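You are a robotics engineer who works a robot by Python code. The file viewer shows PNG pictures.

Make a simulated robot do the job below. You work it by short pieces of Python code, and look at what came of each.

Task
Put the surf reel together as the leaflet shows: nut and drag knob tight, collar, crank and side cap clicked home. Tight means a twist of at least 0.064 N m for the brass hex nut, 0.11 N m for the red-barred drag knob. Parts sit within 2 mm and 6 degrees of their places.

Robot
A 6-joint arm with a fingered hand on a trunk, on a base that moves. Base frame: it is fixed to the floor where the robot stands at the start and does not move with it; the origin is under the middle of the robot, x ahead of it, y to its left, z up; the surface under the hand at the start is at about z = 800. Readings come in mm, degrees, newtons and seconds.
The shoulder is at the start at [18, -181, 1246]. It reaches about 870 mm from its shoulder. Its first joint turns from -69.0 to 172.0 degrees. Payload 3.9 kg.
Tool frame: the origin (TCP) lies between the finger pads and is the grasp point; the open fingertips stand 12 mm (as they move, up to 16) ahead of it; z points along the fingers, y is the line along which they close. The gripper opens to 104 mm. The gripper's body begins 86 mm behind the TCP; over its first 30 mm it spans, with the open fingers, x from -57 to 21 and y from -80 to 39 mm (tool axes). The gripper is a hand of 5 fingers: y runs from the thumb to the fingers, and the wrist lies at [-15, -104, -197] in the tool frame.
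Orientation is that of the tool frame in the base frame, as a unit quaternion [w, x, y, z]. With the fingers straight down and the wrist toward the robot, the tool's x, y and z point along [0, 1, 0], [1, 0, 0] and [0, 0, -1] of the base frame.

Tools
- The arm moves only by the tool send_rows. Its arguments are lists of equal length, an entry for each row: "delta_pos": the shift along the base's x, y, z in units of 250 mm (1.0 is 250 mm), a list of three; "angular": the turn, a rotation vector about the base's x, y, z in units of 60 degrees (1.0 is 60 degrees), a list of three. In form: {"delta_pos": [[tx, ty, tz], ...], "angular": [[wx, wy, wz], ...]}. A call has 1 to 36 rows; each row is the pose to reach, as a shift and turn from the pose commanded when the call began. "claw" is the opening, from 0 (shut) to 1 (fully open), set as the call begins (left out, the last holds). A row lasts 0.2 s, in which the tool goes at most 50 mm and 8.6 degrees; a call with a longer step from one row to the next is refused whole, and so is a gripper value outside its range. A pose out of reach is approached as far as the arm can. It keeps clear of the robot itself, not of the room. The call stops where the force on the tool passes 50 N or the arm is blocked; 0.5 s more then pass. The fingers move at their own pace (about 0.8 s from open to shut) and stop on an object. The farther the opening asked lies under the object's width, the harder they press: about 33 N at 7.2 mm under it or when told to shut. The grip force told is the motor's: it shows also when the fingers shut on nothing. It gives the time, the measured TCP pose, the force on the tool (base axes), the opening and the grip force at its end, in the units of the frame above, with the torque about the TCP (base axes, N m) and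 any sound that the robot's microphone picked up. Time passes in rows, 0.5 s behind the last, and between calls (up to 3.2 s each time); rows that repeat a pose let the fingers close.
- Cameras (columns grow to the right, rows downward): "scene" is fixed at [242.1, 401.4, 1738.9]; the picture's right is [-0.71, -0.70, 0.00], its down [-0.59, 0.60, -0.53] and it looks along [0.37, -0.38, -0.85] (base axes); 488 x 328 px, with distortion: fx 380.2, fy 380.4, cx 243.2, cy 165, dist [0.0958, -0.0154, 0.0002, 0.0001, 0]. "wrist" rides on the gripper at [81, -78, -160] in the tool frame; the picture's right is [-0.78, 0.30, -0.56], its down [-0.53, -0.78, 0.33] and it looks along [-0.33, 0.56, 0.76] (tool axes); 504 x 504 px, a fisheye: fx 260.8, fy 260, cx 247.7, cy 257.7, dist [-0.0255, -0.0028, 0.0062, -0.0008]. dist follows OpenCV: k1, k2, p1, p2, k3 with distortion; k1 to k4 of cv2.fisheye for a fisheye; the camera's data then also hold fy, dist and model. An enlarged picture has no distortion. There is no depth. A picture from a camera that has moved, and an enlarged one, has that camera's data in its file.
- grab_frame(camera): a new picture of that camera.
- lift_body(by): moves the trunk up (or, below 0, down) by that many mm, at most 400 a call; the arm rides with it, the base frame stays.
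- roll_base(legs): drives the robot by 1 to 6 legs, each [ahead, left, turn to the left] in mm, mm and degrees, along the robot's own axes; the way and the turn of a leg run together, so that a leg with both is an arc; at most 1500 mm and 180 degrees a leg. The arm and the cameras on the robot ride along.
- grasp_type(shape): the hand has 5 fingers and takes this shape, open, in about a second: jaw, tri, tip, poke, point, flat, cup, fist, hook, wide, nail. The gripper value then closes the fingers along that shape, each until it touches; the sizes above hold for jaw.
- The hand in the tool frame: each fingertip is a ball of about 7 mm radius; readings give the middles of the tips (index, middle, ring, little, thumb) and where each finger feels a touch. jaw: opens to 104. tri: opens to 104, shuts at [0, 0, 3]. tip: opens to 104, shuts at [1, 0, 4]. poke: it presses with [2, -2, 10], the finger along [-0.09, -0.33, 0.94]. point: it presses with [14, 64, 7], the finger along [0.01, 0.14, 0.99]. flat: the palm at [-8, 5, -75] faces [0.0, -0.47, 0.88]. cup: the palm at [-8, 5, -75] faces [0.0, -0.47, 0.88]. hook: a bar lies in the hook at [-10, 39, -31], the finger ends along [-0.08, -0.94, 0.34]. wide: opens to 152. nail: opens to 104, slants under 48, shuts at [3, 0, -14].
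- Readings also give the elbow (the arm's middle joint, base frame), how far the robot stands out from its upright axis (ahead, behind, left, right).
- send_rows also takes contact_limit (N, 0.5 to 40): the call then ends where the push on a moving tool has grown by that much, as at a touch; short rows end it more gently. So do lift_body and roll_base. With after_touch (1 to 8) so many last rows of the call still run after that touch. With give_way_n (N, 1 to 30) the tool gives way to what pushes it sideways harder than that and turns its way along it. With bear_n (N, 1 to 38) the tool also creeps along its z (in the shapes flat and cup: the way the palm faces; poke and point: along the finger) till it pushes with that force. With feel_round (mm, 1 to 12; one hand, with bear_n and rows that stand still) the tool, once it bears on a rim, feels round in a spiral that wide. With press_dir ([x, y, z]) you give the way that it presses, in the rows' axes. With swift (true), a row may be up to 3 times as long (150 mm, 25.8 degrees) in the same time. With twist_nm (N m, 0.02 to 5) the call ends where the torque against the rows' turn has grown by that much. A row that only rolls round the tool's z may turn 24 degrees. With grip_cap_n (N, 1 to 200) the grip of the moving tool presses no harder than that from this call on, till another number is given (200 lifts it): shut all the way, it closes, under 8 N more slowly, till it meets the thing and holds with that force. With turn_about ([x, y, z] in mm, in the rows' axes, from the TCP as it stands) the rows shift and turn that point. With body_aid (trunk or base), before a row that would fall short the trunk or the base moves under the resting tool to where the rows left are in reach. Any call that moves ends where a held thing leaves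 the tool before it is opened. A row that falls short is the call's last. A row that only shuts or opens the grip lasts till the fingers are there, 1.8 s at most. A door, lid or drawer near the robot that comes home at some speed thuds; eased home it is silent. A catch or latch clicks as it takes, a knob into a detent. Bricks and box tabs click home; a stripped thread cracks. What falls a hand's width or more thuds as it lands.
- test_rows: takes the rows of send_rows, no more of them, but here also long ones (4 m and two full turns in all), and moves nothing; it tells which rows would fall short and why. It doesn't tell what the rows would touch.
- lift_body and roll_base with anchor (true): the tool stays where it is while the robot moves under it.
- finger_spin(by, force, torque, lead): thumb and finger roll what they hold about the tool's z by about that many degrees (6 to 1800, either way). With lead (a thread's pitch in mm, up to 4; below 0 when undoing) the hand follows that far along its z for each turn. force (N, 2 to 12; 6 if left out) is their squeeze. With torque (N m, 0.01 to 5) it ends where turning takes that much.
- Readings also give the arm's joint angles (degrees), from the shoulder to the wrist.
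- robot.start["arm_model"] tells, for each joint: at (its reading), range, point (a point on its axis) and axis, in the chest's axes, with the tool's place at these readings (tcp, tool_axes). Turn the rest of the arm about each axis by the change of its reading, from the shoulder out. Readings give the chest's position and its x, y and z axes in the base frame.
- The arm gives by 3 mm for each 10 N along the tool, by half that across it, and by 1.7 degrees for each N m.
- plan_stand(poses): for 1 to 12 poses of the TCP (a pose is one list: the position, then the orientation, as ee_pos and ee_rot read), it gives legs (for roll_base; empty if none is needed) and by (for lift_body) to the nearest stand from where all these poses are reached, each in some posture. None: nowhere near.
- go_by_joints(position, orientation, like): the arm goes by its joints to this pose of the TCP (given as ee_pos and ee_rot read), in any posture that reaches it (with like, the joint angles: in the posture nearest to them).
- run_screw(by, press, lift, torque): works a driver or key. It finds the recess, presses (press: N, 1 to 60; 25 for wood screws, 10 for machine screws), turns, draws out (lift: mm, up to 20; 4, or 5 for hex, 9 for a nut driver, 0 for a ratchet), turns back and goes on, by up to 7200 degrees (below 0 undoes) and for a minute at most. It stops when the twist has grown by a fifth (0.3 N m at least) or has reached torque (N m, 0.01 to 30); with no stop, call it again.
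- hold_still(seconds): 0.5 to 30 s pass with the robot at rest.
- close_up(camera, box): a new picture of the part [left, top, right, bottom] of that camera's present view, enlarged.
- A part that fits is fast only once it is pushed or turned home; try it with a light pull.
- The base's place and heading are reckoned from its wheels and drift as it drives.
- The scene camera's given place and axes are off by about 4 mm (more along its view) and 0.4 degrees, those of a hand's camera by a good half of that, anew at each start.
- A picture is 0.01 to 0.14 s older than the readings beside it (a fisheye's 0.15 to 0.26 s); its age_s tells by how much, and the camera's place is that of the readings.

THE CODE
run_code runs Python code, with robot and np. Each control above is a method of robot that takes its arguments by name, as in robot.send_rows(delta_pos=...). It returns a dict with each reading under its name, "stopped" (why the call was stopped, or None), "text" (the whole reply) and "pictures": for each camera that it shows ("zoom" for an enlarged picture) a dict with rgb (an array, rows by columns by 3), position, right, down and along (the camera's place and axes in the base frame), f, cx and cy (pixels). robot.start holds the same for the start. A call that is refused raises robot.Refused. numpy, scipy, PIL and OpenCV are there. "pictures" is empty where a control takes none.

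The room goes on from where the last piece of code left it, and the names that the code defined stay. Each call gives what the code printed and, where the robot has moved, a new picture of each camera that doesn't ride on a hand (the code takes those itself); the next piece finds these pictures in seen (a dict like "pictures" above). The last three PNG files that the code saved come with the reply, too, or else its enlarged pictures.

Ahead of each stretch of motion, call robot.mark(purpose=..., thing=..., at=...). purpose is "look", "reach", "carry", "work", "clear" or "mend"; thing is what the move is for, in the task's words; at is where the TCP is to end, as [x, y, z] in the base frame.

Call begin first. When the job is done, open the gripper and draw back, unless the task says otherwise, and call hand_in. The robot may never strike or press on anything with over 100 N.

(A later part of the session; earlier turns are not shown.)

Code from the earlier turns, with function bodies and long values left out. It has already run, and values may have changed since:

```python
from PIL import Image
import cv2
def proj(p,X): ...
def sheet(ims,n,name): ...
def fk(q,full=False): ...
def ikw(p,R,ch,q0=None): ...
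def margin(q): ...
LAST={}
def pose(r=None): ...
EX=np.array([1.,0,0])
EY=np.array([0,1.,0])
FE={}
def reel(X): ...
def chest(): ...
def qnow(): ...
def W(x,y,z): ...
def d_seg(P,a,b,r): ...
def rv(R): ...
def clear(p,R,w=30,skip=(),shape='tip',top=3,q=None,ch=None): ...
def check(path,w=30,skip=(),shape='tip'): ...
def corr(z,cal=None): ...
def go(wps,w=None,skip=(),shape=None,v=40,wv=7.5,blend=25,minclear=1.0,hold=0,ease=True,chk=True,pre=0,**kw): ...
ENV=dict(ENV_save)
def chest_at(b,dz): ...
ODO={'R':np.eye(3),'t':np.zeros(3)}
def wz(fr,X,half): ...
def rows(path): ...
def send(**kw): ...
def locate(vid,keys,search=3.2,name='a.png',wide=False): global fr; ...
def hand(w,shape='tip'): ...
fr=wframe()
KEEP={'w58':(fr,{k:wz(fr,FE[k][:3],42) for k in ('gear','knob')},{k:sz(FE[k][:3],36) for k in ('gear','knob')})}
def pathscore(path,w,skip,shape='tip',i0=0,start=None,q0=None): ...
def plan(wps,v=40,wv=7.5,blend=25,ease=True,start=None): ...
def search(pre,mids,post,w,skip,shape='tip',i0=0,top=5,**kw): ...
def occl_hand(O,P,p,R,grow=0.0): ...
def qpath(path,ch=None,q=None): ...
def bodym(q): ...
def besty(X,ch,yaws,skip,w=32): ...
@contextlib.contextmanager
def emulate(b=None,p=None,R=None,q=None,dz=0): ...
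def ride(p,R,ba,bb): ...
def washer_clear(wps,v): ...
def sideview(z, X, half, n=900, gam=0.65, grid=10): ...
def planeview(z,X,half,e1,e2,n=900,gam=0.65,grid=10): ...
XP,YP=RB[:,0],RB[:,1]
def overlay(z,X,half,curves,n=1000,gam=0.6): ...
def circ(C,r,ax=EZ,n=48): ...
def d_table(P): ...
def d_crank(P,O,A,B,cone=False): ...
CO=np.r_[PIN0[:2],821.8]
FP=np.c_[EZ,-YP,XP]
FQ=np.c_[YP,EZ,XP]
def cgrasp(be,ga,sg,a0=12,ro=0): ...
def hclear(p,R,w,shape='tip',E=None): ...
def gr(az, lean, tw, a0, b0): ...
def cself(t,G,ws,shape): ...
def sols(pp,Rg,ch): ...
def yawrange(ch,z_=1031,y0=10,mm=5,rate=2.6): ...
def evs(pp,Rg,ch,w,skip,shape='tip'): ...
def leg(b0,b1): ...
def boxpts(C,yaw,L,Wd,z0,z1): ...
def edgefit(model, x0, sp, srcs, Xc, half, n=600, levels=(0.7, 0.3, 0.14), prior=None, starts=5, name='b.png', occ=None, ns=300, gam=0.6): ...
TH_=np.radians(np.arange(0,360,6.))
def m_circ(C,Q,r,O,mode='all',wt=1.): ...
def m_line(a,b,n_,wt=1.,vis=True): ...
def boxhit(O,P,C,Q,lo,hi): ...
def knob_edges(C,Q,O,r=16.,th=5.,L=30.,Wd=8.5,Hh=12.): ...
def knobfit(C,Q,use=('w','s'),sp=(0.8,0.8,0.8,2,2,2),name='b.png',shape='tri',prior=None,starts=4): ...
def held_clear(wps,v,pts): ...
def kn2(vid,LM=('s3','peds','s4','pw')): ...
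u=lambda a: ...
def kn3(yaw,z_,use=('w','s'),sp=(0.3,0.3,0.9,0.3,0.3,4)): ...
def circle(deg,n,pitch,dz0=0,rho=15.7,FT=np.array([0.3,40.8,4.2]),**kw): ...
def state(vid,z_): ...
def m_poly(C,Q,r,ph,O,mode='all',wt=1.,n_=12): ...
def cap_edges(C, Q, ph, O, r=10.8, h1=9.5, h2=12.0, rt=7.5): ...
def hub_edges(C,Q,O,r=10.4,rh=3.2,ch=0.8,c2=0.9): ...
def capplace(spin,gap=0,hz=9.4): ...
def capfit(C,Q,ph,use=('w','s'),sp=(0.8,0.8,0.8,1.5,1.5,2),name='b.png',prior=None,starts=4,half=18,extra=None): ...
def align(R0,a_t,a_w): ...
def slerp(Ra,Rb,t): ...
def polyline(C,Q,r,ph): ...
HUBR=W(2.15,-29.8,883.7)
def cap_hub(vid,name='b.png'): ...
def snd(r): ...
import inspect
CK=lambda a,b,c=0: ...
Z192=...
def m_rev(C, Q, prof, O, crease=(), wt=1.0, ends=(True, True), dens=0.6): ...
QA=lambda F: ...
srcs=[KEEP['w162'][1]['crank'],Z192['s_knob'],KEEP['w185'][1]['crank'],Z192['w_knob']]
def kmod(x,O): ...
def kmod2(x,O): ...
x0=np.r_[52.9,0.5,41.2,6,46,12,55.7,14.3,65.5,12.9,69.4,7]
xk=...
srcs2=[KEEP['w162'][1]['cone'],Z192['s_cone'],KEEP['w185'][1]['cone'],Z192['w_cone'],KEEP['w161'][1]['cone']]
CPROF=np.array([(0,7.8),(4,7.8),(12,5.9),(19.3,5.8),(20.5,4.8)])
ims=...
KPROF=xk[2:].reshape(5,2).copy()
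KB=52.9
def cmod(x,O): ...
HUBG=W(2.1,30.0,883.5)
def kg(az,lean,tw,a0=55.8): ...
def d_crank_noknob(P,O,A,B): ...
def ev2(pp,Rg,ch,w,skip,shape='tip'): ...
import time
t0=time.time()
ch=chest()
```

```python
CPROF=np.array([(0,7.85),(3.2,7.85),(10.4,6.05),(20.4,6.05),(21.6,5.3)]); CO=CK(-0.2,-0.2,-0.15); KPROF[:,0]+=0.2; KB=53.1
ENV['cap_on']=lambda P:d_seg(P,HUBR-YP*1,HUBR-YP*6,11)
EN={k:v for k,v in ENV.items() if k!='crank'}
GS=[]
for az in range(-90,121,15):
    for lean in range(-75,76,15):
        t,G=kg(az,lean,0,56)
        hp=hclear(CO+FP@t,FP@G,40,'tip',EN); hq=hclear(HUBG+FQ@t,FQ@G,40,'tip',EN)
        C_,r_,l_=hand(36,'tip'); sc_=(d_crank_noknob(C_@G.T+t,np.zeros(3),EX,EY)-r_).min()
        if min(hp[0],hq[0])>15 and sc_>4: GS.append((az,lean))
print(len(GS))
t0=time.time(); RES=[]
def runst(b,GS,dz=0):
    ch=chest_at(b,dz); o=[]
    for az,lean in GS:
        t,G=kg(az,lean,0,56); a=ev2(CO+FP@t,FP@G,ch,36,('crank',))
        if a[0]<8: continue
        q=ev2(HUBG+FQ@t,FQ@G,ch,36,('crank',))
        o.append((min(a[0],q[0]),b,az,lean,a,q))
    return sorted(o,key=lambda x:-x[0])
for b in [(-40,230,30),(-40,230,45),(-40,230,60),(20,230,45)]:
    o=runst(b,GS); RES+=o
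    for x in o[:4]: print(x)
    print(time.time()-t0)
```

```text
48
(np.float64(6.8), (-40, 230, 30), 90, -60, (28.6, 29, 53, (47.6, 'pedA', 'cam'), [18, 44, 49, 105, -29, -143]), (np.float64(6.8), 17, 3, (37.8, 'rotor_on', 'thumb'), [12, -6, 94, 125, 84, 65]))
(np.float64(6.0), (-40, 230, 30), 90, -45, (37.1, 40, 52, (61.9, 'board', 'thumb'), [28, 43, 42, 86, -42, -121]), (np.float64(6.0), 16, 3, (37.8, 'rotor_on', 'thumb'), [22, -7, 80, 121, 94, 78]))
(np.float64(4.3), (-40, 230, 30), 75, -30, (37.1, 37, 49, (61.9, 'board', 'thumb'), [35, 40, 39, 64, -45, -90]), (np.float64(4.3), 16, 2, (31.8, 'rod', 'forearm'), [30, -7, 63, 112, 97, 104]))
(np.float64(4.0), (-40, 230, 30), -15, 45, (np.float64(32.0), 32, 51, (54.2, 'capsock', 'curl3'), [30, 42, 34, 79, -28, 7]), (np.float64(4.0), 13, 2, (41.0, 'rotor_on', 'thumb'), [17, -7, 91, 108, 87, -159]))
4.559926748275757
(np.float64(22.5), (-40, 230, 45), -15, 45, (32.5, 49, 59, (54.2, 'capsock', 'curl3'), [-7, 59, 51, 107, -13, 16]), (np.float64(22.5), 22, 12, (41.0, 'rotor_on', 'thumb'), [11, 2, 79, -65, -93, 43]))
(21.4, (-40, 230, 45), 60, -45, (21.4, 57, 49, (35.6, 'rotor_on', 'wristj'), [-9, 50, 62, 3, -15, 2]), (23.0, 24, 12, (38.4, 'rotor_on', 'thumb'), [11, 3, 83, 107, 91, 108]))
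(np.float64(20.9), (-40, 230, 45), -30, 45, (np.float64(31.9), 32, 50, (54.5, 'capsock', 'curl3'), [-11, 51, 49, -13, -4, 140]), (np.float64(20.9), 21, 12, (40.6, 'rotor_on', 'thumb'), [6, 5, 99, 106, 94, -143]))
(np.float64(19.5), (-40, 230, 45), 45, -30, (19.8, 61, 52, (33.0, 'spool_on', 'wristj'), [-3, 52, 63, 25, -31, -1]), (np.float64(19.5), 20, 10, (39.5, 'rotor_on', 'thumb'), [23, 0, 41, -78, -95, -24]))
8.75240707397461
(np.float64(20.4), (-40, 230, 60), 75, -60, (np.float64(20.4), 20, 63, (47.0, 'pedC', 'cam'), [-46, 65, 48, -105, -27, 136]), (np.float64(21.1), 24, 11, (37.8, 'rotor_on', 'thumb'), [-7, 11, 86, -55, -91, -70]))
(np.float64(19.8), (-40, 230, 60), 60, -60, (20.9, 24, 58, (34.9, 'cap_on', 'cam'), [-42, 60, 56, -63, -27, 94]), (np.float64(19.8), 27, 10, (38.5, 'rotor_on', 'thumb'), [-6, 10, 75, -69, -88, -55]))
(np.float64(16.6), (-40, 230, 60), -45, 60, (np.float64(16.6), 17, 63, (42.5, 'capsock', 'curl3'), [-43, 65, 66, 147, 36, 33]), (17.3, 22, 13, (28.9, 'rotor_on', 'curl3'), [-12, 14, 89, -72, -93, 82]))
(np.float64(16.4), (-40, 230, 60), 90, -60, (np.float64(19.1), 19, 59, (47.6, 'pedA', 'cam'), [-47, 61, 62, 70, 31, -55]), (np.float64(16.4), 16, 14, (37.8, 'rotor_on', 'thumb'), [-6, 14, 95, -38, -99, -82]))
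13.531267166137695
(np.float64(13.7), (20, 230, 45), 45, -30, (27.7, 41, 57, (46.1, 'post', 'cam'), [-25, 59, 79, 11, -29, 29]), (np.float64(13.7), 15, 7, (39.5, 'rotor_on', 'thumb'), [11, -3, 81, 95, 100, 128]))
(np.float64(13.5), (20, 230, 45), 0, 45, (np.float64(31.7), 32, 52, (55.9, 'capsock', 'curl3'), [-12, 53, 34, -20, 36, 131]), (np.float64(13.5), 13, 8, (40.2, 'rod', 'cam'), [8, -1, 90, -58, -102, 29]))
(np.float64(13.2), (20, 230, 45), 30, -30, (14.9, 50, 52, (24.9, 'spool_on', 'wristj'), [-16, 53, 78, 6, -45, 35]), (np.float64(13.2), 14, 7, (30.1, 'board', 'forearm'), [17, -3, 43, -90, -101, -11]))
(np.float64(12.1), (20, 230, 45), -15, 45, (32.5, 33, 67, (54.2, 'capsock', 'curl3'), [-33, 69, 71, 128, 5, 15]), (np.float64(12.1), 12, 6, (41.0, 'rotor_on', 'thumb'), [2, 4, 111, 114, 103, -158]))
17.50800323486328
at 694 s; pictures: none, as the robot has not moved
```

```python
def d_knob(P):
    # crank-frame points
    h=P[:,0]; r_=np.hypot(P[:,1]-KB,P[:,2]); pts=np.vstack([[KPROF[0,0],0],KPROF,[KPROF[-1,0],0]]); X=np.c_[h,r_,0*h]
    return np.min([d_seg(X,np.r_[pts[i],0],np.r_[pts[i+1],0],0) for i in range(len(pts)-1)],0)*np.where((h>KPROF[0,0])&(h<KPROF[-1,0])&(r_<np.interp(h,KPROF[:,0],KPROF[:,1])),-1,1)
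def d_arm(P): return np.minimum(np.minimum(d_seg(P,(18,6,0),(27.5,36,0),4),d_seg(P,(27.5,36,0),(30.5,55,0),4)),d_seg(P,(30,53,0),(41,53,0),4))
GA=[]
for az in (-30,-15,0,15,30):
  for lean in (-30,-20,-10,0,10):
    for tw in (-15,0,15):
      for a0 in (14,):
        t,G=gr(az,lean,tw,a0,0); sc_=99
        for w_ in (10,24):
            C_,r_,l_=hand(w_,'tip'); P=C_@G.T+t; d=np.minimum(d_knob(P),d_arm(P))-r_
            if d.min()<sc_: sc_=d.min(); lb=l_[d.argmin()]
        hq=hclear(HUBG+FQ@t,FQ@G,24,'tip',EN)
        if sc_>-1 and hq[0]>3: GA.append((az,lean,tw,a0)); print(az,lean,tw,a0,round(sc_,1),lb,hq)
for b in [(-40,230,45),(-40,230,55),(-90,230,45),(20,230,55),(-40,230,65)]:
    ch=chest_at(b,0)
    for g in GA:
        t,G=gr(*g,0); print(b,g,ev2(CO+FP@t,FP@G,ch,20,('crank',)),ev2(HUBG+FQ@t,FQ@G,ch,20,('crank','hubs')))
```

```text
0 -20 -15 14 1.3 thumb (4.0, 'hubs', 'thumb')
0 -10 -15 14 0.7 curl3 (3.8, 'hubs', 'thumb')
15 -30 -15 14 -0.3 thumb (4.6, 'hubs', 'thumb')
15 -20 -15 14 0.0 thumb (4.2, 'hubs', 'thumb')
15 -10 -15 14 -0.9 curl3 (3.9, 'hubs', 'thumb')
(-40, 230, 45) (0, -20, -15, 14) (-26.0, 37, 44, (-43.3, 'rotor_on', 'forearm'), [17, 35, 39, -27, -37, 60]) (np.float64(4.9), 5, 13, (11.0, 'board', 'wrist'), [28, 4, 7, -95, -97, 39])
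(-40, 230, 45) (0, -10, -15, 14) (-18.5, 43, 47, (-30.9, 'post', 'wristj'), [12, 37, 45, -17, -33, 63]) (6.8, 22, 13, (11.4, 'board', 'cam'), [19, 3, 29, -91, -93, 33])
(-40, 230, 45) (15, -30, -15, 14) (-24.1, 40, 45, (-40.2, 'post', 'forearm'), [12, 35, 42, -31, -29, 51]) (6.1, 26, 13, (10.1, 'board', 'palm'), [17, 3, 30, -94, -89, 11])
(-40, 230, 45) (15, -20, -15, 14) (-14.3, 44, 48, (-23.9, 'rotor_on', 'forearm'), [9, 38, 46, -17, -26, 48]) (7.2, 26, 12, (12.0, 'body', 'thumb'), [15, 3, 38, -88, -88, 12])
(-40, 230, 45) (15, -10, -15, 14) (-4.4, 47, 48, (-7.4, 'rotor_on', 'forearm'), [7, 41, 49, -2, -22, 45]) (7.1, 26, 12, (11.8, 'body', 'thumb'), [14, 3, 46, -82, -88, 13])
(-40, 230, 55) (0, -20, -15, 14) (-23.8, 48, 45, (-39.6, 'post', 'wristj'), [-2, 45, 50, -15, -42, 71]) (6.6, 17, 19, (11.0, 'board', 'wrist'), [15, 9, 28, -86, -98, 30])
(-40, 230, 55) (0, -10, -15, 14) (-9.5, 51, 47, (-15.9, 'post', 'forearm'), [-8, 48, 53, -9, -35, 80]) (6.8, 18, 19, (11.4, 'board', 'cam'), [10, 9, 40, -81, -97, 30])
(-40, 230, 55) (15, -30, -15, 14) (-15.7, 49, 45, (-26.1, 'post', 'forearm'), [-7, 45, 51, -23, -33, 65]) (6.1, 23, 18, (10.1, 'board', 'palm'), [8, 9, 40, -83, -92, 8])
(-40, 230, 55) (15, -20, -15, 14) (-1.2, 51, 47, (-2.0, 'rotor_on', 'forearm'), [-11, 48, 53, -15, -27, 70]) (7.2, 22, 17, (12.0, 'body', 'thumb'), [7, 9, 47, -77, -93, 10])
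(-40, 230, 55) (15, -10, -15, 14) (7.7, 50, 50, (12.9, 'post', 'cam'), [-15, 51, 52, -10, -19, 77]) (7.1, 22, 16, (11.8, 'body', 'thumb'), [6, 9, 55, -71, -93, 12])
(-90, 230, 45) (0, -20, -15, 14) (-99, -99, -99, -99, None) (-99, -99, -99, -99, None)
(-90, 230, 45) (0, -10, -15, 14) (-99, -99, -99, -99, None) (-99, -99, -99, -99, None)
(-90, 230, 45) (15, -30, -15, 14) (-99, -99, -99, -99, None) (np.float64(0.5), 0, 15, (10.1, 'board', 'palm'), [24, 6, 42, 88, 86, 172])
(-90, 230, 45) (15, -20, -15, 14) (-99, -99, -99, -99, None) (7.2, 18, 16, (12.0, 'body', 'thumb'), [26, 6, 20, -87, -85, 19])
(-90, 230, 45) (15, -10, -15, 14) (-99, -99, -99, -99, None) (7.1, 29, 15, (11.8, 'body', 'thumb'), [23, 6, 31, -81, -84, 18])
(20, 230, 55) (0, -20, -15, 14) (-19.6, 47, 46, (-32.7, 'post', 'wristj'), [-19, 47, 70, -14, -52, 81]) (6.6, 12, 11, (11.0, 'board', 'wrist'), [5, 5, 42, -88, -103, 25])
(20, 230, 55) (0, -10, -15, 14) (-1.6, 40, 49, (-2.7, 'post', 'forearm'), [-26, 51, 72, -11, -44, 94]) (6.8, 14, 7, (11.4, 'board', 'cam'), [2, 5, 52, -84, -101, 27])
(20, 230, 55) (15, -30, -15, 14) (-10.3, 43, 46, (-17.2, 'post', 'forearm'), [-23, 47, 69, -22, -44, 74]) (6.1, 18, 6, (10.1, 'board', 'palm'), [0, 4, 51, -86, -97, 5])
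(20, 230, 55) (15, -20, -15, 14) (0.8, 37, 50, (1.3, 'post', 'cam'), [-29, 51, 71, -19, -36, 85]) (7.2, 18, 6, (12.0, 'body', 'thumb'), [0, 4, 57, -81, -97, 8])
(20, 230, 55) (15, -10, -15, 14) (7.7, 33, 53, (12.9, 'post', 'cam'), [-33, 55, 69, -21, -26, 101]) (7.1, 18, 6, (11.8, 'body', 'thumb'), [-1, 5, 64, -75, -97, 11])
(-40, 230, 65) (0, -20, -15, 14) (-14.9, 40, 52, (-24.8, 'post', 'forearm'), [-26, 53, 56, -6, -42, 90]) (6.6, 13, 20, (11.0, 'board', 'wrist'), [5, 15, 38, -74, -102, 28])
(-40, 230, 65) (0, -10, -15, 14) (4.3, 33, 54, (7.2, 'rotor_on', 'forearm'), [-33, 56, 58, -6, -34, 105]) (6.8, 13, 17, (11.4, 'board', 'cam'), [1, 15, 49, -69, -102, 30])
(-40, 230, 65) (15, -30, -15, 14) (-2.4, 37, 51, (-4.0, 'rotor_on', 'forearm'), [-29, 53, 56, -18, -35, 86]) (6.1, 18, 16, (10.1, 'board', 'palm'), [-1, 14, 48, -72, -97, 8])
(-40, 230, 65) (15, -20, -15, 14) (0.8, 31, 54, (1.3, 'post', 'cam'), [-35, 56, 55, -19, -26, 101]) (7.2, 17, 16, (12.0, 'body', 'thumb'), [-1, 15, 55, -66, -98, 11])
(-40, 230, 65) (15, -10, -15, 14) (7.7, 28, 56, (12.9, 'post', 'cam'), [-38, 58, 50, -34, -14, 127]) (7.1, 15, 17, (11.8, 'body', 'thumb'), [-3, 16, 62, -59, -100, 14])
at 694 s; pictures: none, as the robot has not moved
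```

```python
def ev3(pp,Rg,ch,w,skip,shape='tip',seed=(5,8,70,-65,-90,-60.)):
    q,e=ikw(pp,Rg,ch,np.array(seed,float))
    if e>1: return (-99,)
    m,b_,c=margin(q).min(),bodym(q),clear(pp,Rg,w,skip,shape,1,q,ch)[0]
    return (round(float(min(m,2*b_,0.6*c[0])),1),round(m),round(b_),c,np.round(q).astype(int).tolist())
def pk(az,lean,tw,gap=0):
    _,G=gr(az,lean,tw,0,0); return np.array([21.6+7+gap,0,0])-G@np.array([2,-2,3.]),G
def pself(t,G):
    C_,r_,l_=hand(2,'tip'); P=C_@G.T+t; d=np.minimum(d_knob(P),d_arm(P))-r_; k=[i for i in range(len(l_)) if not(l_[i]=='thumb' and C_[i][2]>-12) and not(l_[i]=='fing0' and C_[i][2]>0)]; i=k[d[k].argmin()]; return round(float(d[i]),1),l_[i]
out=[]
for b in [(x,y,h) for x in (-80,-40,0) for y in (200,230) for h in (45,50,55,60)]:
    ch=chest_at(b,0); o=[]
    for g in [(az,lean,0) for az in (60,75,90) for lean in (-30,-45,-60)]:
        t,G=kg(*g,59); o.append((ev3(HUBG+FQ@t,FQ@G,ch,36,('crank',)),g))
    o2=[]
    for g in [(az,lean,tw) for az in (30,45,60,75,90) for lean in (-20,-30,-45) for tw in (-15,0)]:
        t,G=pk(*g); s_=pself(t,G)
        if s_[0]>4: o2.append((ev3(HUBG+FQ@t,FQ@G,ch,2,('crank','hubs')),g,s_))
    o.sort(key=lambda x:-x[0][0]); o2.sort(key=lambda x:-x[0][0]); 
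    print(b,[(x[1][:2],x[0][0]) for x in o[:6]],'| press',o2[0])
```

```text
(-80, 200, 45) [((75, -30), 20.3), ((60, -60), 19.7), ((60, -30), 19.6), ((90, -45), 19.3), ((60, -45), 18.5), ((90, -60), 18.0)] | press ((17.8, 25, 12, (29.6, 'body', 'thumb'), [22, 2, 51, -50, -87, -72]), (90, -45, 0), (10.5, 'thumb'))
(-80, 200, 50) [((60, -45), 24.8), ((60, -60), 24.8), ((90, -60), 24.5), ((75, -45), 24.4), ((75, -60), 24.4), ((60, -30), 20.7)] | press ((17.8, 25, 16, (29.6, 'body', 'thumb'), [18, 6, 57, -45, -90, -71]), (90, -45, 0), (10.5, 'thumb'))
(-80, 200, 55) [((60, -60), 24.8), ((60, -45), 24.6), ((75, -60), 24.4), ((90, -60), 23.0), ((75, -45), 21.2), ((60, -30), 17.8)] | press ((17.8, 22, 20, (29.6, 'body', 'thumb'), [14, 11, 62, -40, -93, -70]), (90, -45, 0), (10.5, 'thumb'))
(-80, 200, 60) [((60, -60), 24.8), ((75, -60), 24.4), ((60, -45), 21.4), ((90, -60), 19.0), ((75, -45), 17.6), ((60, -30), 14.7)] | press ((17.8, 18, 25, (29.6, 'body', 'thumb'), [9, 15, 67, -34, -97, -68]), (90, -45, 0), (10.5, 'thumb'))
(-80, 230, 45) [((60, -60), 24.3), ((90, -60), 23.6), ((60, -30), 23.3), ((60, -45), 22.8), ((75, -45), 22.4), ((75, -60), 22.4)] | press ((17.8, 27, 14, (29.6, 'body', 'thumb'), [18, 4, 57, -48, -87, -74]), (90, -45, 0), (10.5, 'thumb'))
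(-80, 230, 50) [((60, -45), 24.8), ((60, -60), 24.8), ((90, -60), 24.5), ((75, -45), 24.4), ((75, -60), 24.4), ((60, -30), 20.5)] | press ((17.8, 24, 18, (29.6, 'body', 'thumb'), [14, 9, 62, -43, -91, -73]), (90, -45, 0), (10.5, 'thumb'))
(-80, 230, 55) [((60, -45), 24.8), ((60, -60), 24.8), ((75, -60), 24.4), ((90, -60), 22.5), ((75, -45), 20.9), ((60, -30), 17.5)] | press ((17.8, 21, 23, (29.6, 'body', 'thumb'), [9, 13, 67, -37, -94, -71]), (90, -45, 0), (10.5, 'thumb'))
(-80, 230, 60) [((60, -60), 24.8), ((75, -60), 24.4), ((60, -45), 21.3), ((90, -60), 18.5), ((75, -45), 17.1), ((60, -30), 14.2)] | press ((17.8, 18, 22, (29.6, 'body', 'thumb'), [4, 18, 72, -31, -97, -68]), (90, -45, 0), (10.5, 'thumb'))
(-40, 200, 45) [((75, -30), 14.6), ((60, -30), 14.1), ((60, -60), 13.3), ((90, -45), 12.7), ((60, -45), 12.5), ((75, -45), 11.3)] | press ((17.5, 18, 10, (29.2, 'body', 'thumb'), [27, 1, 45, -46, -97, -60]), (90, -30, 0), (9.6, 'thumb'))
(-40, 200, 50) [((60, -45), 19.9), ((75, -45), 19.6), ((60, -30), 16.7), ((90, -60), 15.5), ((90, -45), 15.3), ((60, -60), 14.1)] | press ((17.8, 22, 13, (29.6, 'body', 'thumb'), [13, 3, 65, -48, -93, -72]), (90, -45, 0), (10.5, 'thumb'))
(-40, 200, 55) [((60, -45), 21.5), ((75, -45), 18.3), ((90, -60), 17.7), ((60, -60), 14.2), ((60, -30), 13.7), ((90, -45), 11.6)] | press ((17.8, 18, 17, (29.6, 'body', 'thumb'), [9, 7, 70, -42, -97, -70]), (90, -45, 0), (10.5, 'thumb'))
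(-40, 200, 60) [((60, -45), 18.2), ((60, -60), 17.7), ((75, -60), 17.6), ((90, -60), 17.0), ((75, -45), 14.5), ((60, -30), 10.5)] | press ((17.0, 20, 14, (28.4, 'body', 'thumb'), [-1, 13, 83, -35, -95, -61]), (75, -45, -15), (8.5, 'thumb'))
(-40, 230, 45) [((60, -30), 18.3), ((90, -45), 17.7), ((60, -45), 16.9), ((75, -30), 16.1), ((75, -45), 16.0), ((90, -60), 10.4)] | press ((17.8, 24, 11, (29.6, 'body', 'thumb'), [12, 1, 66, -50, -90, -75]), (90, -45, 0), (10.5, 'thumb'))
(-40, 230, 50) [((60, -45), 24.4), ((75, -45), 21.9), ((60, -30), 16.8), ((90, -45), 14.9), ((75, -30), 12.9), ((90, -60), 12.9)] | press ((17.8, 21, 15, (29.6, 'body', 'thumb'), [8, 6, 70, -45, -94, -73]), (90, -45, 0), (10.5, 'thumb'))
(-40, 230, 55) [((60, -45), 21.8), ((90, -60), 18.7), ((75, -45), 18.1), ((60, -60), 14.8), ((75, -60), 14.0), ((60, -30), 13.6)] | press ((17.8, 18, 15, (29.6, 'body', 'thumb'), [4, 10, 75, -40, -97, -71]), (90, -45, 0), (10.5, 'thumb'))
(-40, 230, 60) [((75, -60), 20.8), ((60, -60), 19.5), ((60, -45), 18.2), ((90, -60), 16.5), ((75, -45), 14.2), ((60, -30), 10.1)] | press ((17.0, 20, 16, (28.4, 'body', 'thumb'), [-6, 16, 87, -32, -95, -60]), (75, -45, -15), (8.5, 'thumb'))
(0, 200, 45) [((75, -30), 8.1), ((60, -30), 7.8), ((90, -30), 7.6), ((60, -45), 5.9), ((90, -45), 5.1), ((75, -45), 4.0)] | press ((15.3, 15, 9, (27.3, 'body', 'thumb'), [17, -1, 67, -43, -100, -51]), (75, -20, -15), (4.6, 'thumb'))
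(0, 200, 50) [((60, -30), 13.8), ((90, -45), 13.4), ((60, -45), 13.0), ((75, -45), 12.0), ((75, -30), 10.1), ((90, -30), 4.3)] | press ((16.6, 17, 11, (27.7, 'body', 'thumb'), [9, 2, 75, -43, -98, -57]), (75, -30, -15), (8.0, 'thumb'))
(0, 200, 55) [((60, -45), 15.3), ((75, -45), 15.2), ((60, -30), 10.7), ((90, -45), 9.6), ((75, -30), 6.8), ((90, -60), 2.9)] | press ((16.3, 21, 10, (27.2, 'body', 'thumb'), [6, 3, 59, -71, -94, -7]), (30, -20, -15), (16.6, 'fing0'))
(0, 200, 60) [((60, -45), 15.7), ((75, -45), 12.4), ((90, -60), 10.2), ((60, -30), 7.3), ((60, -60), 7.0), ((75, -60), 5.9)] | press ((16.6, 17, 9, (27.7, 'body', 'thumb'), [0, 8, 78, -47, -98, -40]), (60, -30, -15), (12.4, 'thumb'))
(0, 230, 45) [((75, -30), 12.6), ((60, -30), 12.0), ((90, -45), 10.0), ((60, -45), 8.5), ((90, -30), 7.3), ((75, -45), 7.2)] | press ((16.6, 20, 9, (27.7, 'body', 'thumb'), [9, 0, 76, -46, -95, -60]), (75, -30, -15), (8.0, 'thumb'))
(0, 230, 50) [((60, -30), 14.2), ((90, -45), 13.2), ((75, -30), 10.1), ((60, -45), 9.7), ((75, -45), 9.4), ((90, -30), 3.8)] | press ((16.5, 17, 10, (27.7, 'body', 'thumb'), [5, 4, 80, -41, -98, -57]), (75, -30, -15), (8.0, 'thumb'))
(0, 230, 55) [((60, -30), 10.8), ((75, -45), 10.8), ((60, -45), 10.3), ((90, -45), 9.1), ((75, -30), 6.5), ((90, -60), 6.0)] | press ((15.7, 20, 8, (27.2, 'body', 'thumb'), [1, 6, 72, -57, -95, -23]), (45, -20, -15), (15.1, 'curl2'))
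(0, 230, 60) [((90, -60), 15.3), ((60, -45), 15.1), ((75, -45), 12.2), ((60, -60), 10.6), ((75, -60), 10.5), ((60, -30), 7.1)] | press ((17.0, 18, 11, (28.4, 'body', 'thumb'), [-10, 11, 92, -36, -97, -60]), (75, -45, -15), (8.5, 'thumb'))
at 694 s; pictures: none, as the robot has not moved
```

```python
im=np.asarray(fr['rgb']).astype(np.uint8); im=(255*(im/255.)**0.7).astype(np.uint8)
im=cv2.resize(im,None,fx=2.6,fy=2.6,interpolation=cv2.INTER_CUBIC); c=corr(fr)
for y in (300,400,500,600):
    P=np.array([(x,y,0.) for x in range(-500,500,20)]); 
    for u_ in (proj(c,P)+0.5)*2.6: cv2.circle(im,tuple(np.round(u_).astype(int)),1,(255,255,0),-1)
P=np.array([(x,535,800.) for x in range(-500,500,20)])
for u_ in (proj(c,P)+0.5)*2.6: cv2.circle(im,tuple(np.round(u_).astype(int)),2,(255,0,255),-1)
Image.fromarray(im).save('a.png')
print(robot.start['text'][:1500])
```

```text
time: 0.0
ee_pos: [577.3, -370.2, 1064.9]
ee_rot: [-0.002, 0.707, 0.707, 0.0]
force: [-0.6, -0.5, -1.0]
torque: [0.0, -0.01, -0.01]
gripper_width: 103.5
grasp_force: 0.2
shape: jaw
fingertips: [[6.5, 58.0, 2.7], [-11.3, 58.5, 3.2], [-28.6, 58.2, -0.2], [-42.7, 57.2, -19.4], [0.5, -59.0, 2.2]]
joint angles: [46.3, 24.7, 0.0, 95.2, 24.9, -102.1, 2.1]
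elbow: [248.1, -320.2, 1050.0]
trunk travel left (down, up): [-350.0, 107.0]
robot x, y, heading: [-7.5, 0.4, 0.3]
stands out: [654.0, 284.0, 284.0, 433.0]
chest position: [-19.6, -1.8, 1245.6]
chest axes: [[0.9994, 0.0001, -0.0333], [0.0, 1.0, 0.003], [0.0333, -0.003, 0.9994]]
at 694 s; pictures: a.png
```

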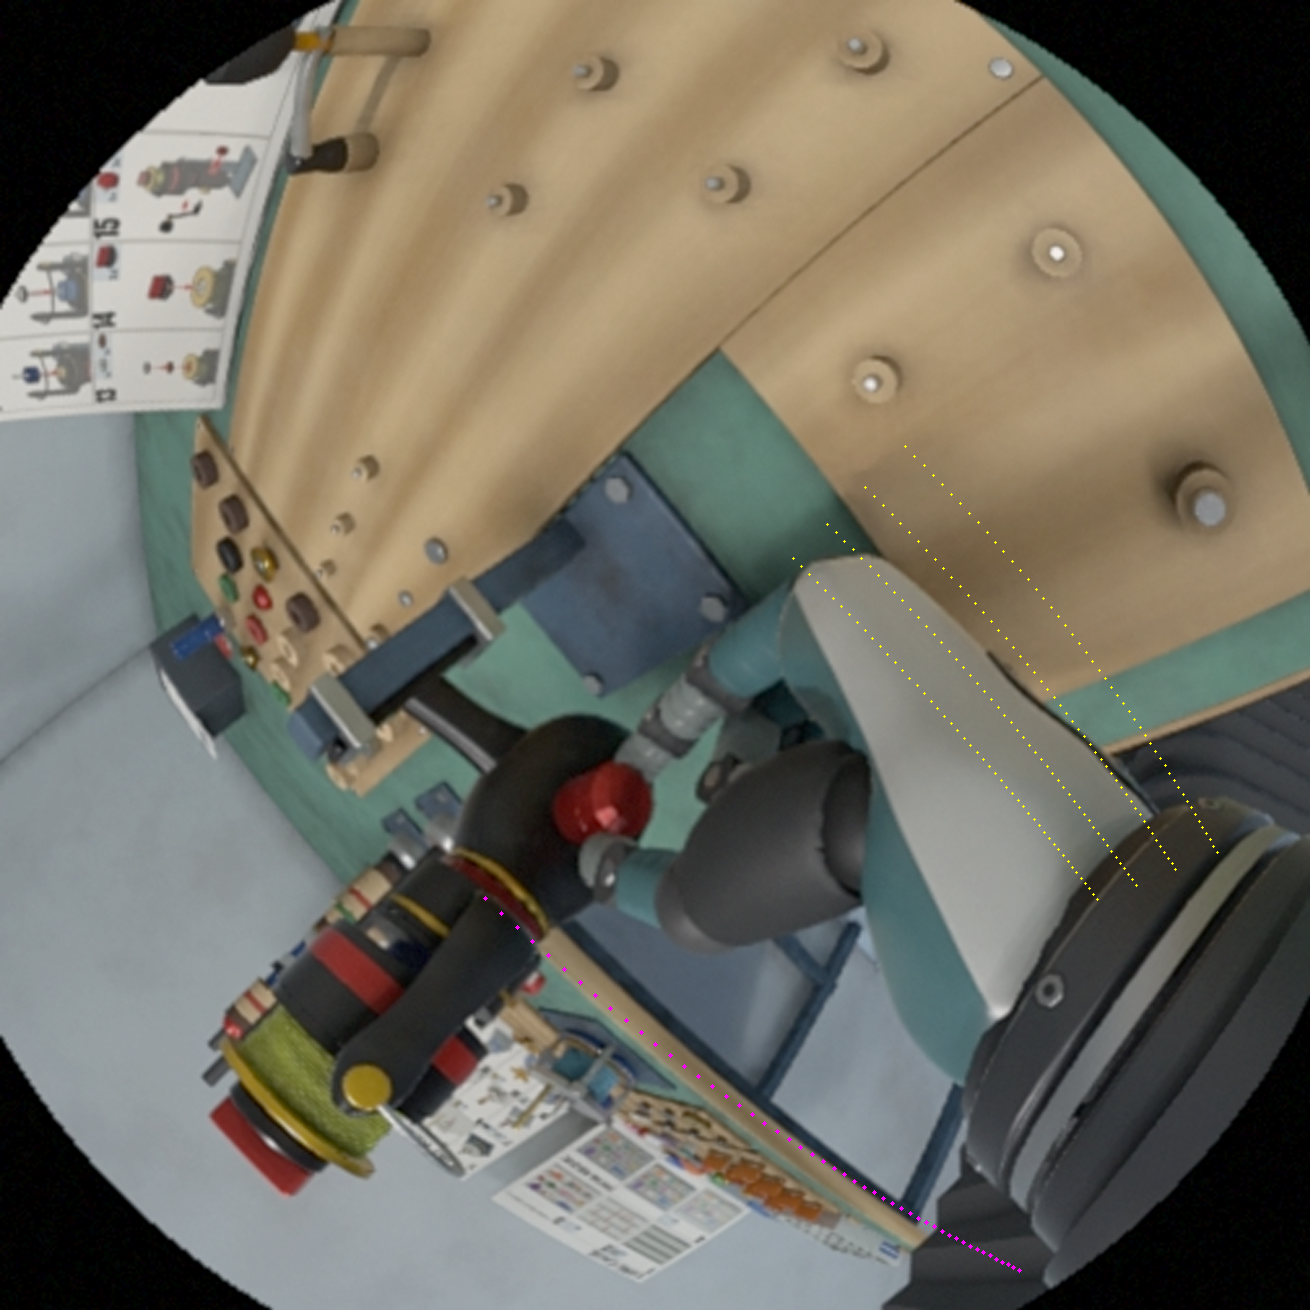

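```python
p,R=pose(); print(p,np.round(qnow()))
for g in [(82,-45,0),(75,-45,0),(90,-45,0),(82,-35,0),(75,-35,0)]:
    t,G=kg(*g,59); Pp,Rp=CO+FP@t,FP@G
    print(g,round(np.degrees(np.linalg.norm(rv(Rp@R.T)))),ev3(Pp,Rp,chest(),46,('crank',),seed=(25,33,60,60,-40,-90.)),ev3(Pp-Rp[:,2]*35,Rp,chest(),46,(),seed=(25,33,60,60,-40,-90.)),[ev3(HUBG+FQ@t+YP*d,FQ@G,chest_at((-70,200,52),0),36,('crank',)) for d in (0,40)])
```

```text
[491.69  85.72 881.54] [-19.  41. 100.  82. -34. 100.]
(82, -45, 0) 167 (38.1, 57, 43, (63.5, 'capsock', 'thumb'), [16, 34, 67, 49, -33, -79]) (13.6, 59, 45, (22.7, 'crank', 'thumb'), [9, 36, 79, 42, -35, -67]) [(19.8, 20, 15, (40.7, 'rotor_on', 'thumb'), [18, 5, 64, -53, -95, -70]), (20.9, 21, 12, (53.1, 'rod', 'palm'), [24, 3, 54, -55, -94, -67])]
(75, -45, 0) 172 (35.3, 54, 40, (58.8, 'rotor_on', 'wristj'), [16, 31, 68, 34, -31, -64]) (13.6, 55, 41, (22.7, 'crank', 'thumb'), [10, 32, 79, 27, -35, -54]) [(22.4, 22, 14, (40.7, 'rotor_on', 'thumb'), [17, 5, 61, -58, -93, -64]), (23.2, 23, 12, (54.2, 'rod', 'palm'), [24, 2, 51, -60, -92, -60])]
(90, -45, 0) 163 (38.0, 60, 47, (63.3, 'capsock', 'thumb'), [17, 37, 65, 65, -37, -96]) (13.6, 63, 50, (22.7, 'crank', 'thumb'), [9, 40, 78, 59, -37, -83]) [(16.0, 16, 15, (40.8, 'rotor_on', 'thumb'), [19, 6, 67, -46, -99, -77]), (17.6, 18, 13, (48.2, 'rod', 'wrist'), [26, 3, 57, -48, -97, -74])]
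(82, -35, 0) 175 (38.1, 58, 45, (63.5, 'capsock', 'thumb'), [22, 35, 62, 55, -43, -79]) (13.6, 61, 47, (22.6, 'crank', 'thumb'), [15, 38, 75, 51, -46, -68]) [(14.7, 15, 16, (40.6, 'rotor_on', 'thumb'), [24, 6, 55, -49, -100, -63]), (16.6, 17, 13, (27.6, 'rod', 'wrist'), [32, 4, 43, -50, -98, -59])]
(75, -35, 0) 179 (38.5, 56, 43, (64.1, 'capsock', 'thumb'), [21, 33, 64, 44, -41, -66]) (13.6, 58, 45, (22.6, 'crank', 'thumb'), [15, 35, 76, 39, -45, -57]) [(17.1, 17, 15, (40.7, 'rotor_on', 'thumb'), [23, 5, 53, -54, -98, -57]), (18.8, 19, 13, (34.0, 'rod', 'wrist'), [31, 3, 41, -56, -96, -52])]
at 694 s; pictures: none, as the robot has not moved
```

```python
GK=(80,-45,0); tK,GKm=kg(*GK,59); Pp,Rp=CO+FP@tK,FP@GKm; PRE=Pp-Rp[:,2]*34
pre=[(p-YP*32,R,14)]
mids=[[(W(x_,y_,z_),slerp(R,Rp,f_),60)] for x_ in (40,90,130) for y_ in (-100,-130) for z_ in (930,960) for f_ in (0.35,0.5,0.65)]
m=search(pre,mids,[(PRE,Rp)],44,('hubs','cap_on'),i0=3,v=40,wv=8)
wps=pre+m+[(PRE,Rp)]; path=plan(wps,40,8); print(np.round(qpath(path)[::2]))
check([pose()]+path,44,('hubs','cap_on'))
```

```text
1646 {'n': 26, 'dq': 15, 'tot': 205, 'err': np.float64(467.6), 'mm': np.float64(0.0), 'cl': (11.1, 'rotor_on', 'wristj', 25)} [([609.0, -0.0, 930.0], 106)]
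1648 {'n': 26, 'dq': 17, 'tot': 203, 'err': np.float64(467.6), 'mm': np.float64(0.0), 'cl': (11.1, 'rotor_on', 'wristj', 25)} [([609.0, -0.0, 930.0], 105)]
1652 {'n': 26, 'dq': 18, 'tot': 205, 'err': np.float64(467.6), 'mm': np.float64(0.0), 'cl': (11.1, 'rotor_on', 'wristj', 25)} [([609.0, -0.0, 930.0], 98)]
1654 {'n': 26, 'dq': 17, 'tot': 209, 'err': np.float64(467.6), 'mm': np.float64(0.0), 'cl': (11.1, 'rotor_on', 'wristj', 25)} [([609.0, -0.0, 960.0], 106)]
1658 {'n': 26, 'dq': 19, 'tot': 209, 'err': np.float64(467.6), 'mm': np.float64(0.0), 'cl': (11.1, 'rotor_on', 'wristj', 25)} [([609.0, -0.0, 960.0], 105)]
[[-20.  43.  99.  87. -34.  97.]
 [-21.  48.  96. 102. -31.  95.]
 [-19.  50.  92. 112. -30. 101.]
 [-16.  51.  89. 119. -29. 111.]
 [-14.  52.  87. 121. -26. 125.]
 [-13.  51.  88. 117. -22. 143.]
 [-12.  48.  90. 102. -18. 170.]
 [-11.  43.  92.  80. -16. 172.]
 [ -9.  37.  91.  57. -17. 172.]
 [ -6.  32.  90.  41. -20. 172.]
 [ -3.  28.  88.  30. -24. 172.]
 [  0.  26.  86.  25. -29. 172.]
 [  2.  25.  85.  23. -31. 172.]]
rows 27 clear [(4.8, 'body', 'thumb', 0), (9.2, 'rotor_on', 'thumb', 0), (10.9, 'stack', 'thumb', 0), (17.8, 'board', 'prox3', 0)] jmargin 0.0 ikerr 467.6 dq 15
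at 694 s; pictures: none, as the robot has not moved
```

```python
src=inspect.getsource(plan).replace('def plan(wps,v=40,wv=7.5,blend=25,ease=True,start=None):','def planr(wps,ref,v=40,wv=7.5,blend=25,ease=True,start=None):').replace('rv(R@R0.T)','rv(R@ref.T)').replace('as_matrix()@R0)','as_matrix()@ref)')
exec(src)
def fkw(q,ch=None):
    ch=ch or chest(); pc,Rc=fk(q)[:2]; return ch[0]+ch[1]@pc,ch[1]@Rc
def gop(path,w=None,skip=(),shape=None,minclear=1.0,**kw):
    c,e=check(path,w if w is not None else LAST['gripper_width'],skip,shape or LAST['shape']); assert c>=minclear,'clearance'
    t=robot.test_rows(**rows(path))['text']; assert 'every row is in reach' in t,t
    if w is not None: kw['claw']=float(np.clip(w/104,0,1))
    r=send(**rows(path),**kw); print('   err',pose()[0]-path[-1][0],np.degrees(rv(pose()[1]@path[-1][1].T))); return r
qa,_=ikw(p-YP*32,R,chest(),qnow()); qb,_=ikw(PRE,Rp,chest(),np.array([9,36,79,42,-35,-67.])); print(qa,qb)
pm,Rm=fkw((qa+qb)/2); print(pm,reel(pm))
for dz in (0,25):
    wps=[(p-YP*32,R,14),(pm+[0,0,dz],Rm,80),(PRE,Rp)]; path=planr(wps,Rm,40,8.2)
    print(pathscore(path,44,('hubs','cap_on'),i0=3)); 
print(np.round(qpath(path)[::2]))
print(robot.test_rows(**rows([pose()]+path+[path[-1]]*4))['text'])
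```

```text
[-22.52  47.03  98.01  95.11 -31.44  92.35] [  9.18  34.64  79.12  37.73 -34.75 -63.33]
[570.33  34.41 864.37] [ 85.94 -72.97 864.37]
{'n': 28, 'dq': 7, 'tot': 188, 'err': np.float64(0.2), 'mm': np.float64(44.0), 'cl': (16.8, 'pedC', 'prox3', 6)}
{'n': 28, 'dq': 8, 'tot': 189, 'err': np.float64(0.2), 'mm': np.float64(43.9), 'cl': (21.3, 'crank', 'thumb', 27)}
[[-20.  43.  99.  88. -34.  97.]
 [-21.  47.  97.  92. -32.  87.]
 [-18.  47.  96.  86. -34.  77.]
 [-16.  47.  95.  80. -35.  66.]
 [-13.  46.  94.  75. -35.  54.]
 [-11.  45.  94.  70. -35.  42.]
 [ -9.  44.  93.  66. -34.  29.]
 [ -7.  44.  92.  61. -35.  16.]
 [ -3.  42.  91.  56. -38.   3.]
 [  1.  40.  89.  50. -40. -10.]
 [  4.  39.  87.  45. -41. -24.]
 [  6.  37.  84.  41. -39. -39.]
 [  8.  35.  81.  38. -37. -53.]
 [  9.  35.  80.  38. -35. -62.]]
would fall short: row 26, 27, 28, 29, 30, 31, 32, 33 (row 26: the arm is stretched; short by 7.0 mm and 226.0 degrees; another posture of the arm reaches the last pose; with body_aid the robot looks for a place from which the rows are in reach)
fingertips at the last pose, as now bent (base frame): [[708.0, -14.0, 905.0], [672.0, -20.0, 949.0], [677.0, -24.0, 966.0], [680.0, -27.0, 978.0], [696.0, -44.0, 906.0]]
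at 694 s; pictures: scene
```

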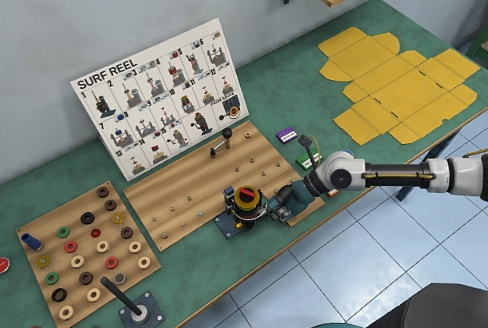

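```python
def rows(path):
    p0,R0=pose(); Q=ODO['R'].T; A=[]; last=np.zeros(3)
    for p_,R_ in path:
        a=np.degrees(rv(R_@R0.T)); n_=np.linalg.norm(a)
        if n_>90:
            a2=a-360*a/n_
            if np.linalg.norm(a2-last)<np.linalg.norm(a-last): a=a2
        A.append(a); last=a
    return dict(delta_pos=[(Q@(p_-p0)/250).tolist() for p_,R_ in path],angular=[(Q@a/60).tolist() for a in A])
full=[pose()]+path+[path[-1]]*4
rw=rows(full); print(len(full),np.linalg.norm(np.diff(np.array(rw['angular'])*60,axis=0),axis=1).round(1))
print(robot.test_rows(**rw)['text'])
check(full,44,('hubs','cap_on'))
```

```text
33 [0.  1.9 6.6 8.1 8.1 8.1 8.1 8.1 8.1 8.1 8.1 8.1 8.1 8.1 8.1 8.1 8.2 8.2 8.2 8.2 8.2 8.2 8.2 8.1 6.6 4.9 3.2 1.5 0.  0.  0.  0. ]
every row is in reach
fingertips at the last pose, as now bent (base frame): [[708.0, -14.0, 905.0], [672.0, -20.0, 949.0], [677.0, -24.0, 966.0], [680.0, -27.0, 978.0], [696.0, -44.0, 906.0]]
rows 33 clear [(4.8, 'body', 'thumb', 0), (9.2, 'rotor_on', 'thumb', 0), (10.9, 'stack', 'thumb', 0), (17.8, 'board', 'prox3', 0)] jmargin 43.9 ikerr 0.2 dq 8
at 694 s; pictures: scene
```

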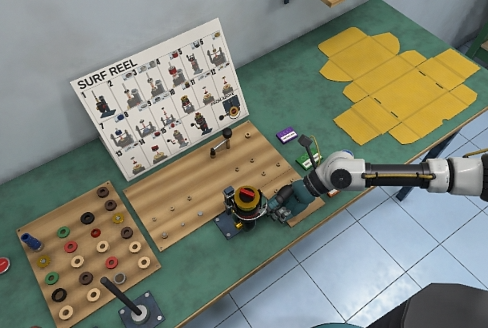

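```python
robot.mark(purpose='reach',thing='crank',at=PRE.round(1).tolist())
r=gop([pose()]+full,w=44,skip=('hubs','cap_on'),grip_cap_n=6); snd(r)
S=robot.grab_frame(camera='scene')['pictures']['scene']
p,R=locate('w193',[],search=3)
print([k for k in FE.keys()])
im=np.asarray(fr['rgb']).astype(np.uint8); im=cv2.resize((255*(im/255.)**0.7).astype(np.uint8),None,fx=2,fy=2,interpolation=cv2.INTER_CUBIC); c=corr(fr)
for k in ['s1','s2','s3','s4','pr','pedb','peds','pw']:
    u_=(proj(c,FE[k][:3])[0]+0.5)*2; cv2.circle(im,tuple(np.round(u_).astype(int)),9,(255,255,0),1); cv2.putText(im,k,tuple(np.round(u_).astype(int)+8),0,0.6,(255,255,0))
Image.fromarray(im).save('a.png')
```

```text
rows 34 clear [(4.8, 'body', 'thumb', 0), (9.2, 'rotor_on', 'thumb', 0), (10.9, 'stack', 'thumb', 0), (17.8, 'board', 'prox3', 0)] jmargin 43.9 ikerr 0.2 dq 8
t 702.7 p [701.5 -26.2 906.6] z [0.663, -0.243, -0.709] yaw 69.7 F [0.1, 0.1, 0.3] T [-0.01, 0.0, 0.01] w 42.9 gf 0.0  
   > mean force: [-0.13, -0.01, -0.2]
   > joints allow a turn about the tool's z of: [20.0, -130.0]
   > stops so far: 1
   err [ 0.47 -2.   -0.8 ] [0.18 0.07 0.15]
SOUND []
read [701.5 -26.2 906.6] cam [701.12 -25.58 907.47] cmd [699.94 -25.12 907.86] TRUE [701.31 -25.89 907.03] +- [0.78 0.79 0.8 ] rot mrad [0. 0. 0.] maxres None
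['bearing', 'sleeve', 'clutch', 'bluecap', 'collar', 'rotor', 's1', 's2', 's3', 's4', 'top', 'body', 'bearing_on', 'nut', 'gear', 'knob', 'pedb', 'peds', 'pw', 'pr']
at 703 s; pictures: scene, a.png
```

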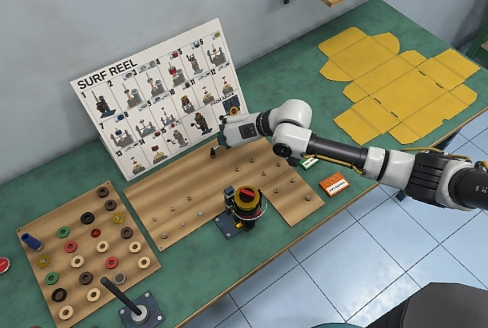

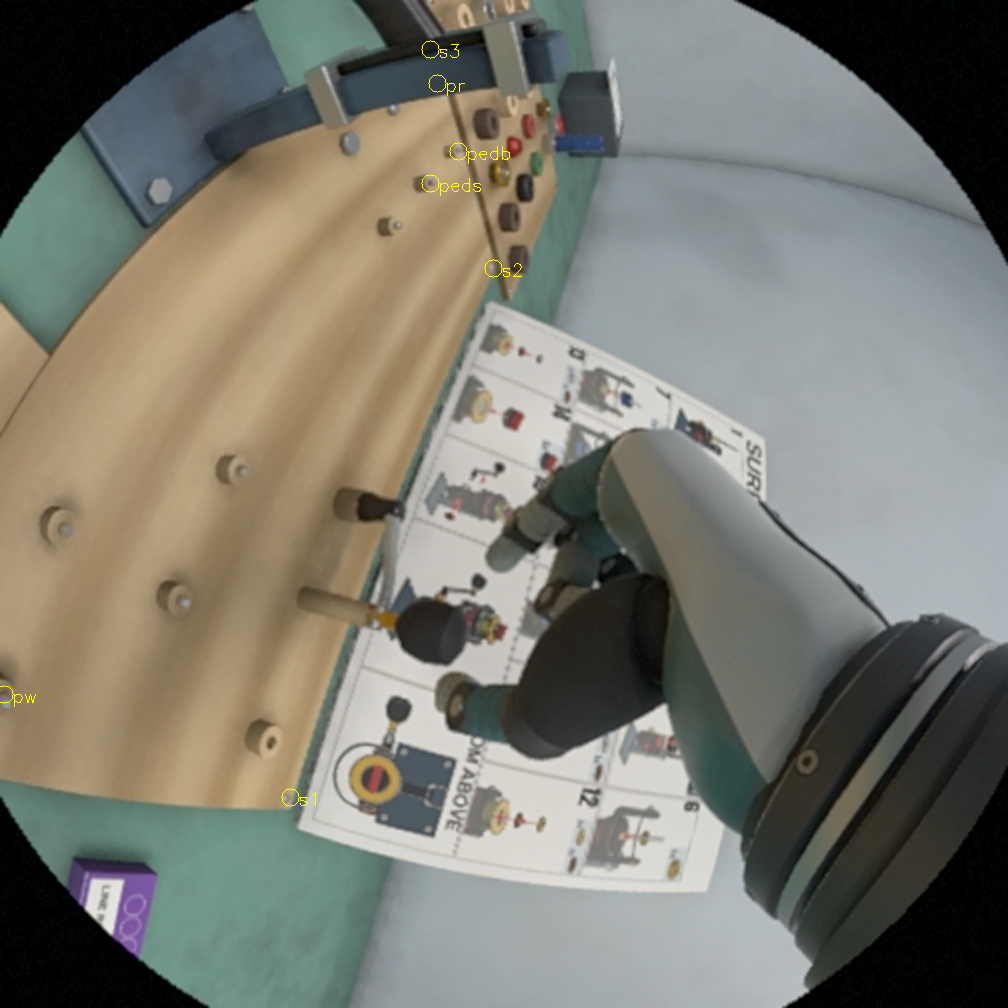

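```python
p,R=locate('w193',['s1','pedb','peds','s2'],search=3.5)
Z193=dict(crank=wz(fr,CK(32,28),55),knob=wz(fr,CK(52,53),28),cone=wz(fr,CK(8,3),24))
def crank_edges(C,F,O,parts='kc',pin=12.,rp=3.):
    Q=QA(F); out=[]
    if 'k' in parts: out+=m_rev(C+F[:,1]*KB,Q,KPROF,O,crease=(3,))
    if 'c' in parts:
        for e in m_rev(C,Q,CPROF,O):
            L=(e[0]-C)@F; e[3]=e[3]&~((L[:,1]>2)&(L[:,0]>12)); out.append(e)
    return out
x=edgefit(lambda x,O:crank_edges(CO+x,FP,O),[0,0,0],[0.8,0.8,0.8],[Z193['crank']],CK(32,28),55,n=1100,name='b.png',starts=3,levels=(0.5,0.25,0.12))
print(R.T@x)
```

```text
s1(-0.0,-2.0 r2.43 q0.9) pedb(0.4,0.8 r4.94 q0.5) peds(0.3,0.6 r5.54 q0.5) s2(-1.0,1.0 r2.27 q0.2 REJ)
read [701.31 -25.89 907.03] cam [701.12 -25.58 907.47] cmd [699.94 -25.12 907.86] TRUE [702.24 -24.21 906.55] +- [0.25 0.29 0.17] rot mrad [-0.5  -0.5   0.89] maxres 0.06
edgefit [0.31 0.14 0.38] score 192.9
[-0.44  0.24 -0.09]
at 703 s; pictures: a.png, b.png
```

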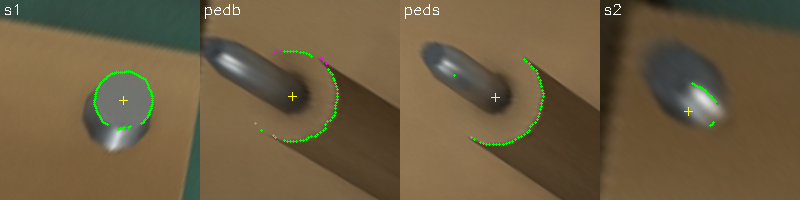

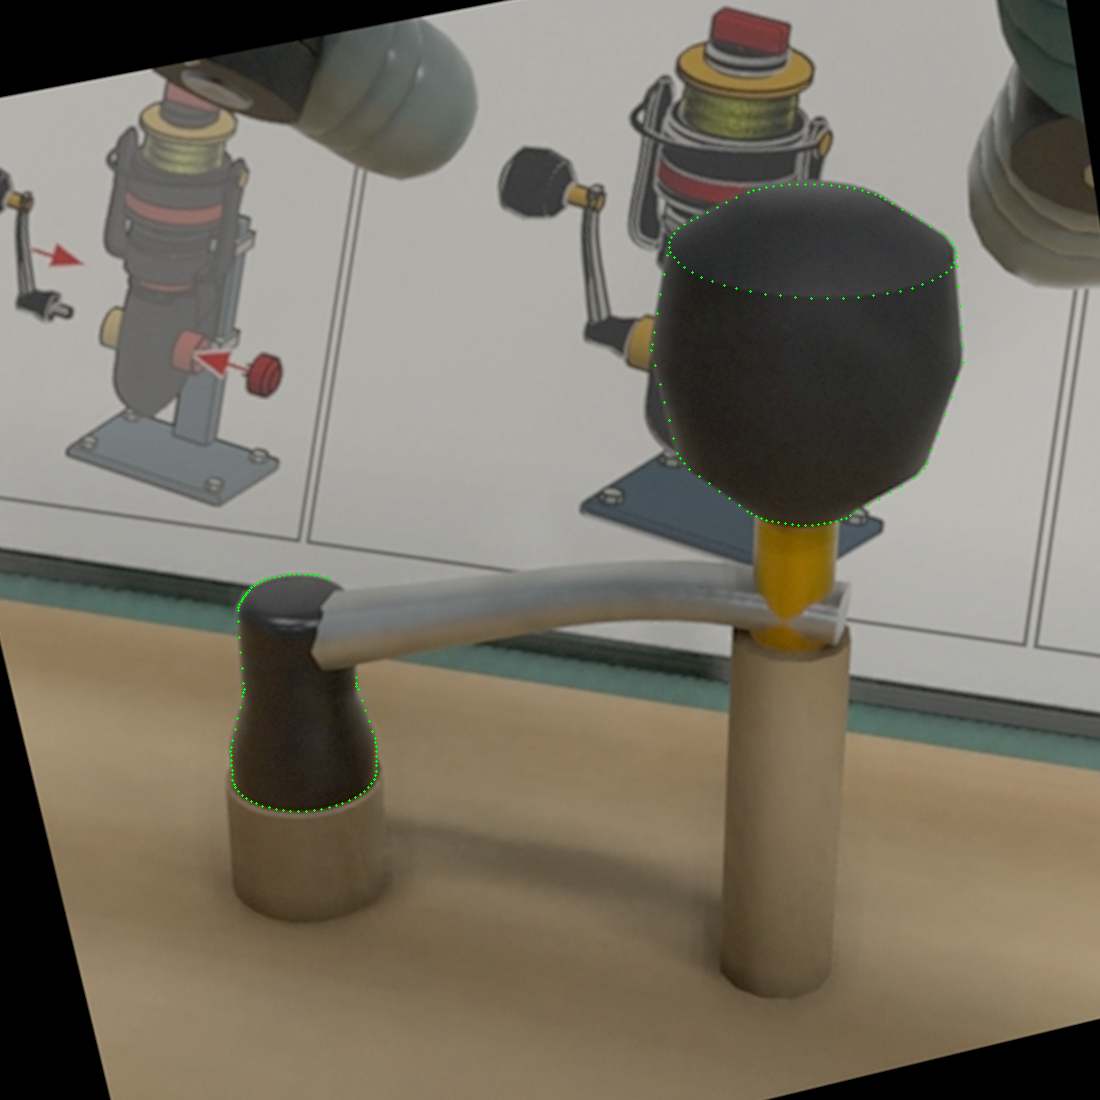

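```python
CO=CO+x*0.7; Pp=CO+FP@tK
robot.mark(purpose='reach',thing='crank',at=Pp.round(1).tolist())
r=go([(Pp,Rp)],w=44,skip=('crank',),v=14,hold=4)
p,R=locate('w194',['s1','pedb','peds'],search=3.5)
Z194=dict(crank=wz(fr,CK(32,28),55))
x=edgefit(lambda x,O:crank_edges(CO+x,FP,O),[0,0,0],[0.8,0.8,0.8],[Z194['crank']],CK(32,28),55,n=1100,name='b.png',starts=3,levels=(0.5,0.25,0.12),occ=lambda O,P:occl_hand(O,P,p,R))
print('knob axis point in tool',R.T@(CK(59,KB)+x-p),LAST['fingertips'][0],LAST['fingertips'][4])
```

```text
rows 8 clear [(64.4, 'capsock', 'thumb', 3), (65.2, 'board', 'thumb', 3), (71.0, 'rotor_on', 'wristj', 0), (71.2, 'spool_on', 'wristj', 0)] jmargin 56.3 ikerr 0.2 dq 6
t 704.4 p [721.3 -32.  882.9] z [0.661, -0.248, -0.708] yaw 69.3 F [-0.6, -0.4, -0.5] T [-0.02, 0.01, -0.02] w 42.9 gf 0.0  
   > mean force: [-0.1, 0.17, -0.06]
   > joints allow a turn about the tool's z of: [20.0, -90.0]
   > stops so far: 1
   err [-2.48  0.48 -0.72] [ 0.09  0.04 -0.27]
s1(0.1,1.2 r2.43 q0.9) pedb(1.3,3.7 r4.95 q0.7) peds(1.2,3.6 r5.63 q0.5)
read [721.3 -32.  882.9] cam [722.35 -30.71 883.35] cmd [721.48 -33.4  884.93] TRUE [722.55 -31.96 882.86] +- [0.25 0.26 0.17] rot mrad [-1.7  -0.53  0.79] maxres 0.11
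edgefit [-0.31  0.37  0.39] score 204.9
knob axis point in tool [-0.97 -0.61  3.23] [0.1, 27.9, 5.6] [-0.4, -30.2, 3.2]
at 704 s; pictures: scene, a.png, b.png
```

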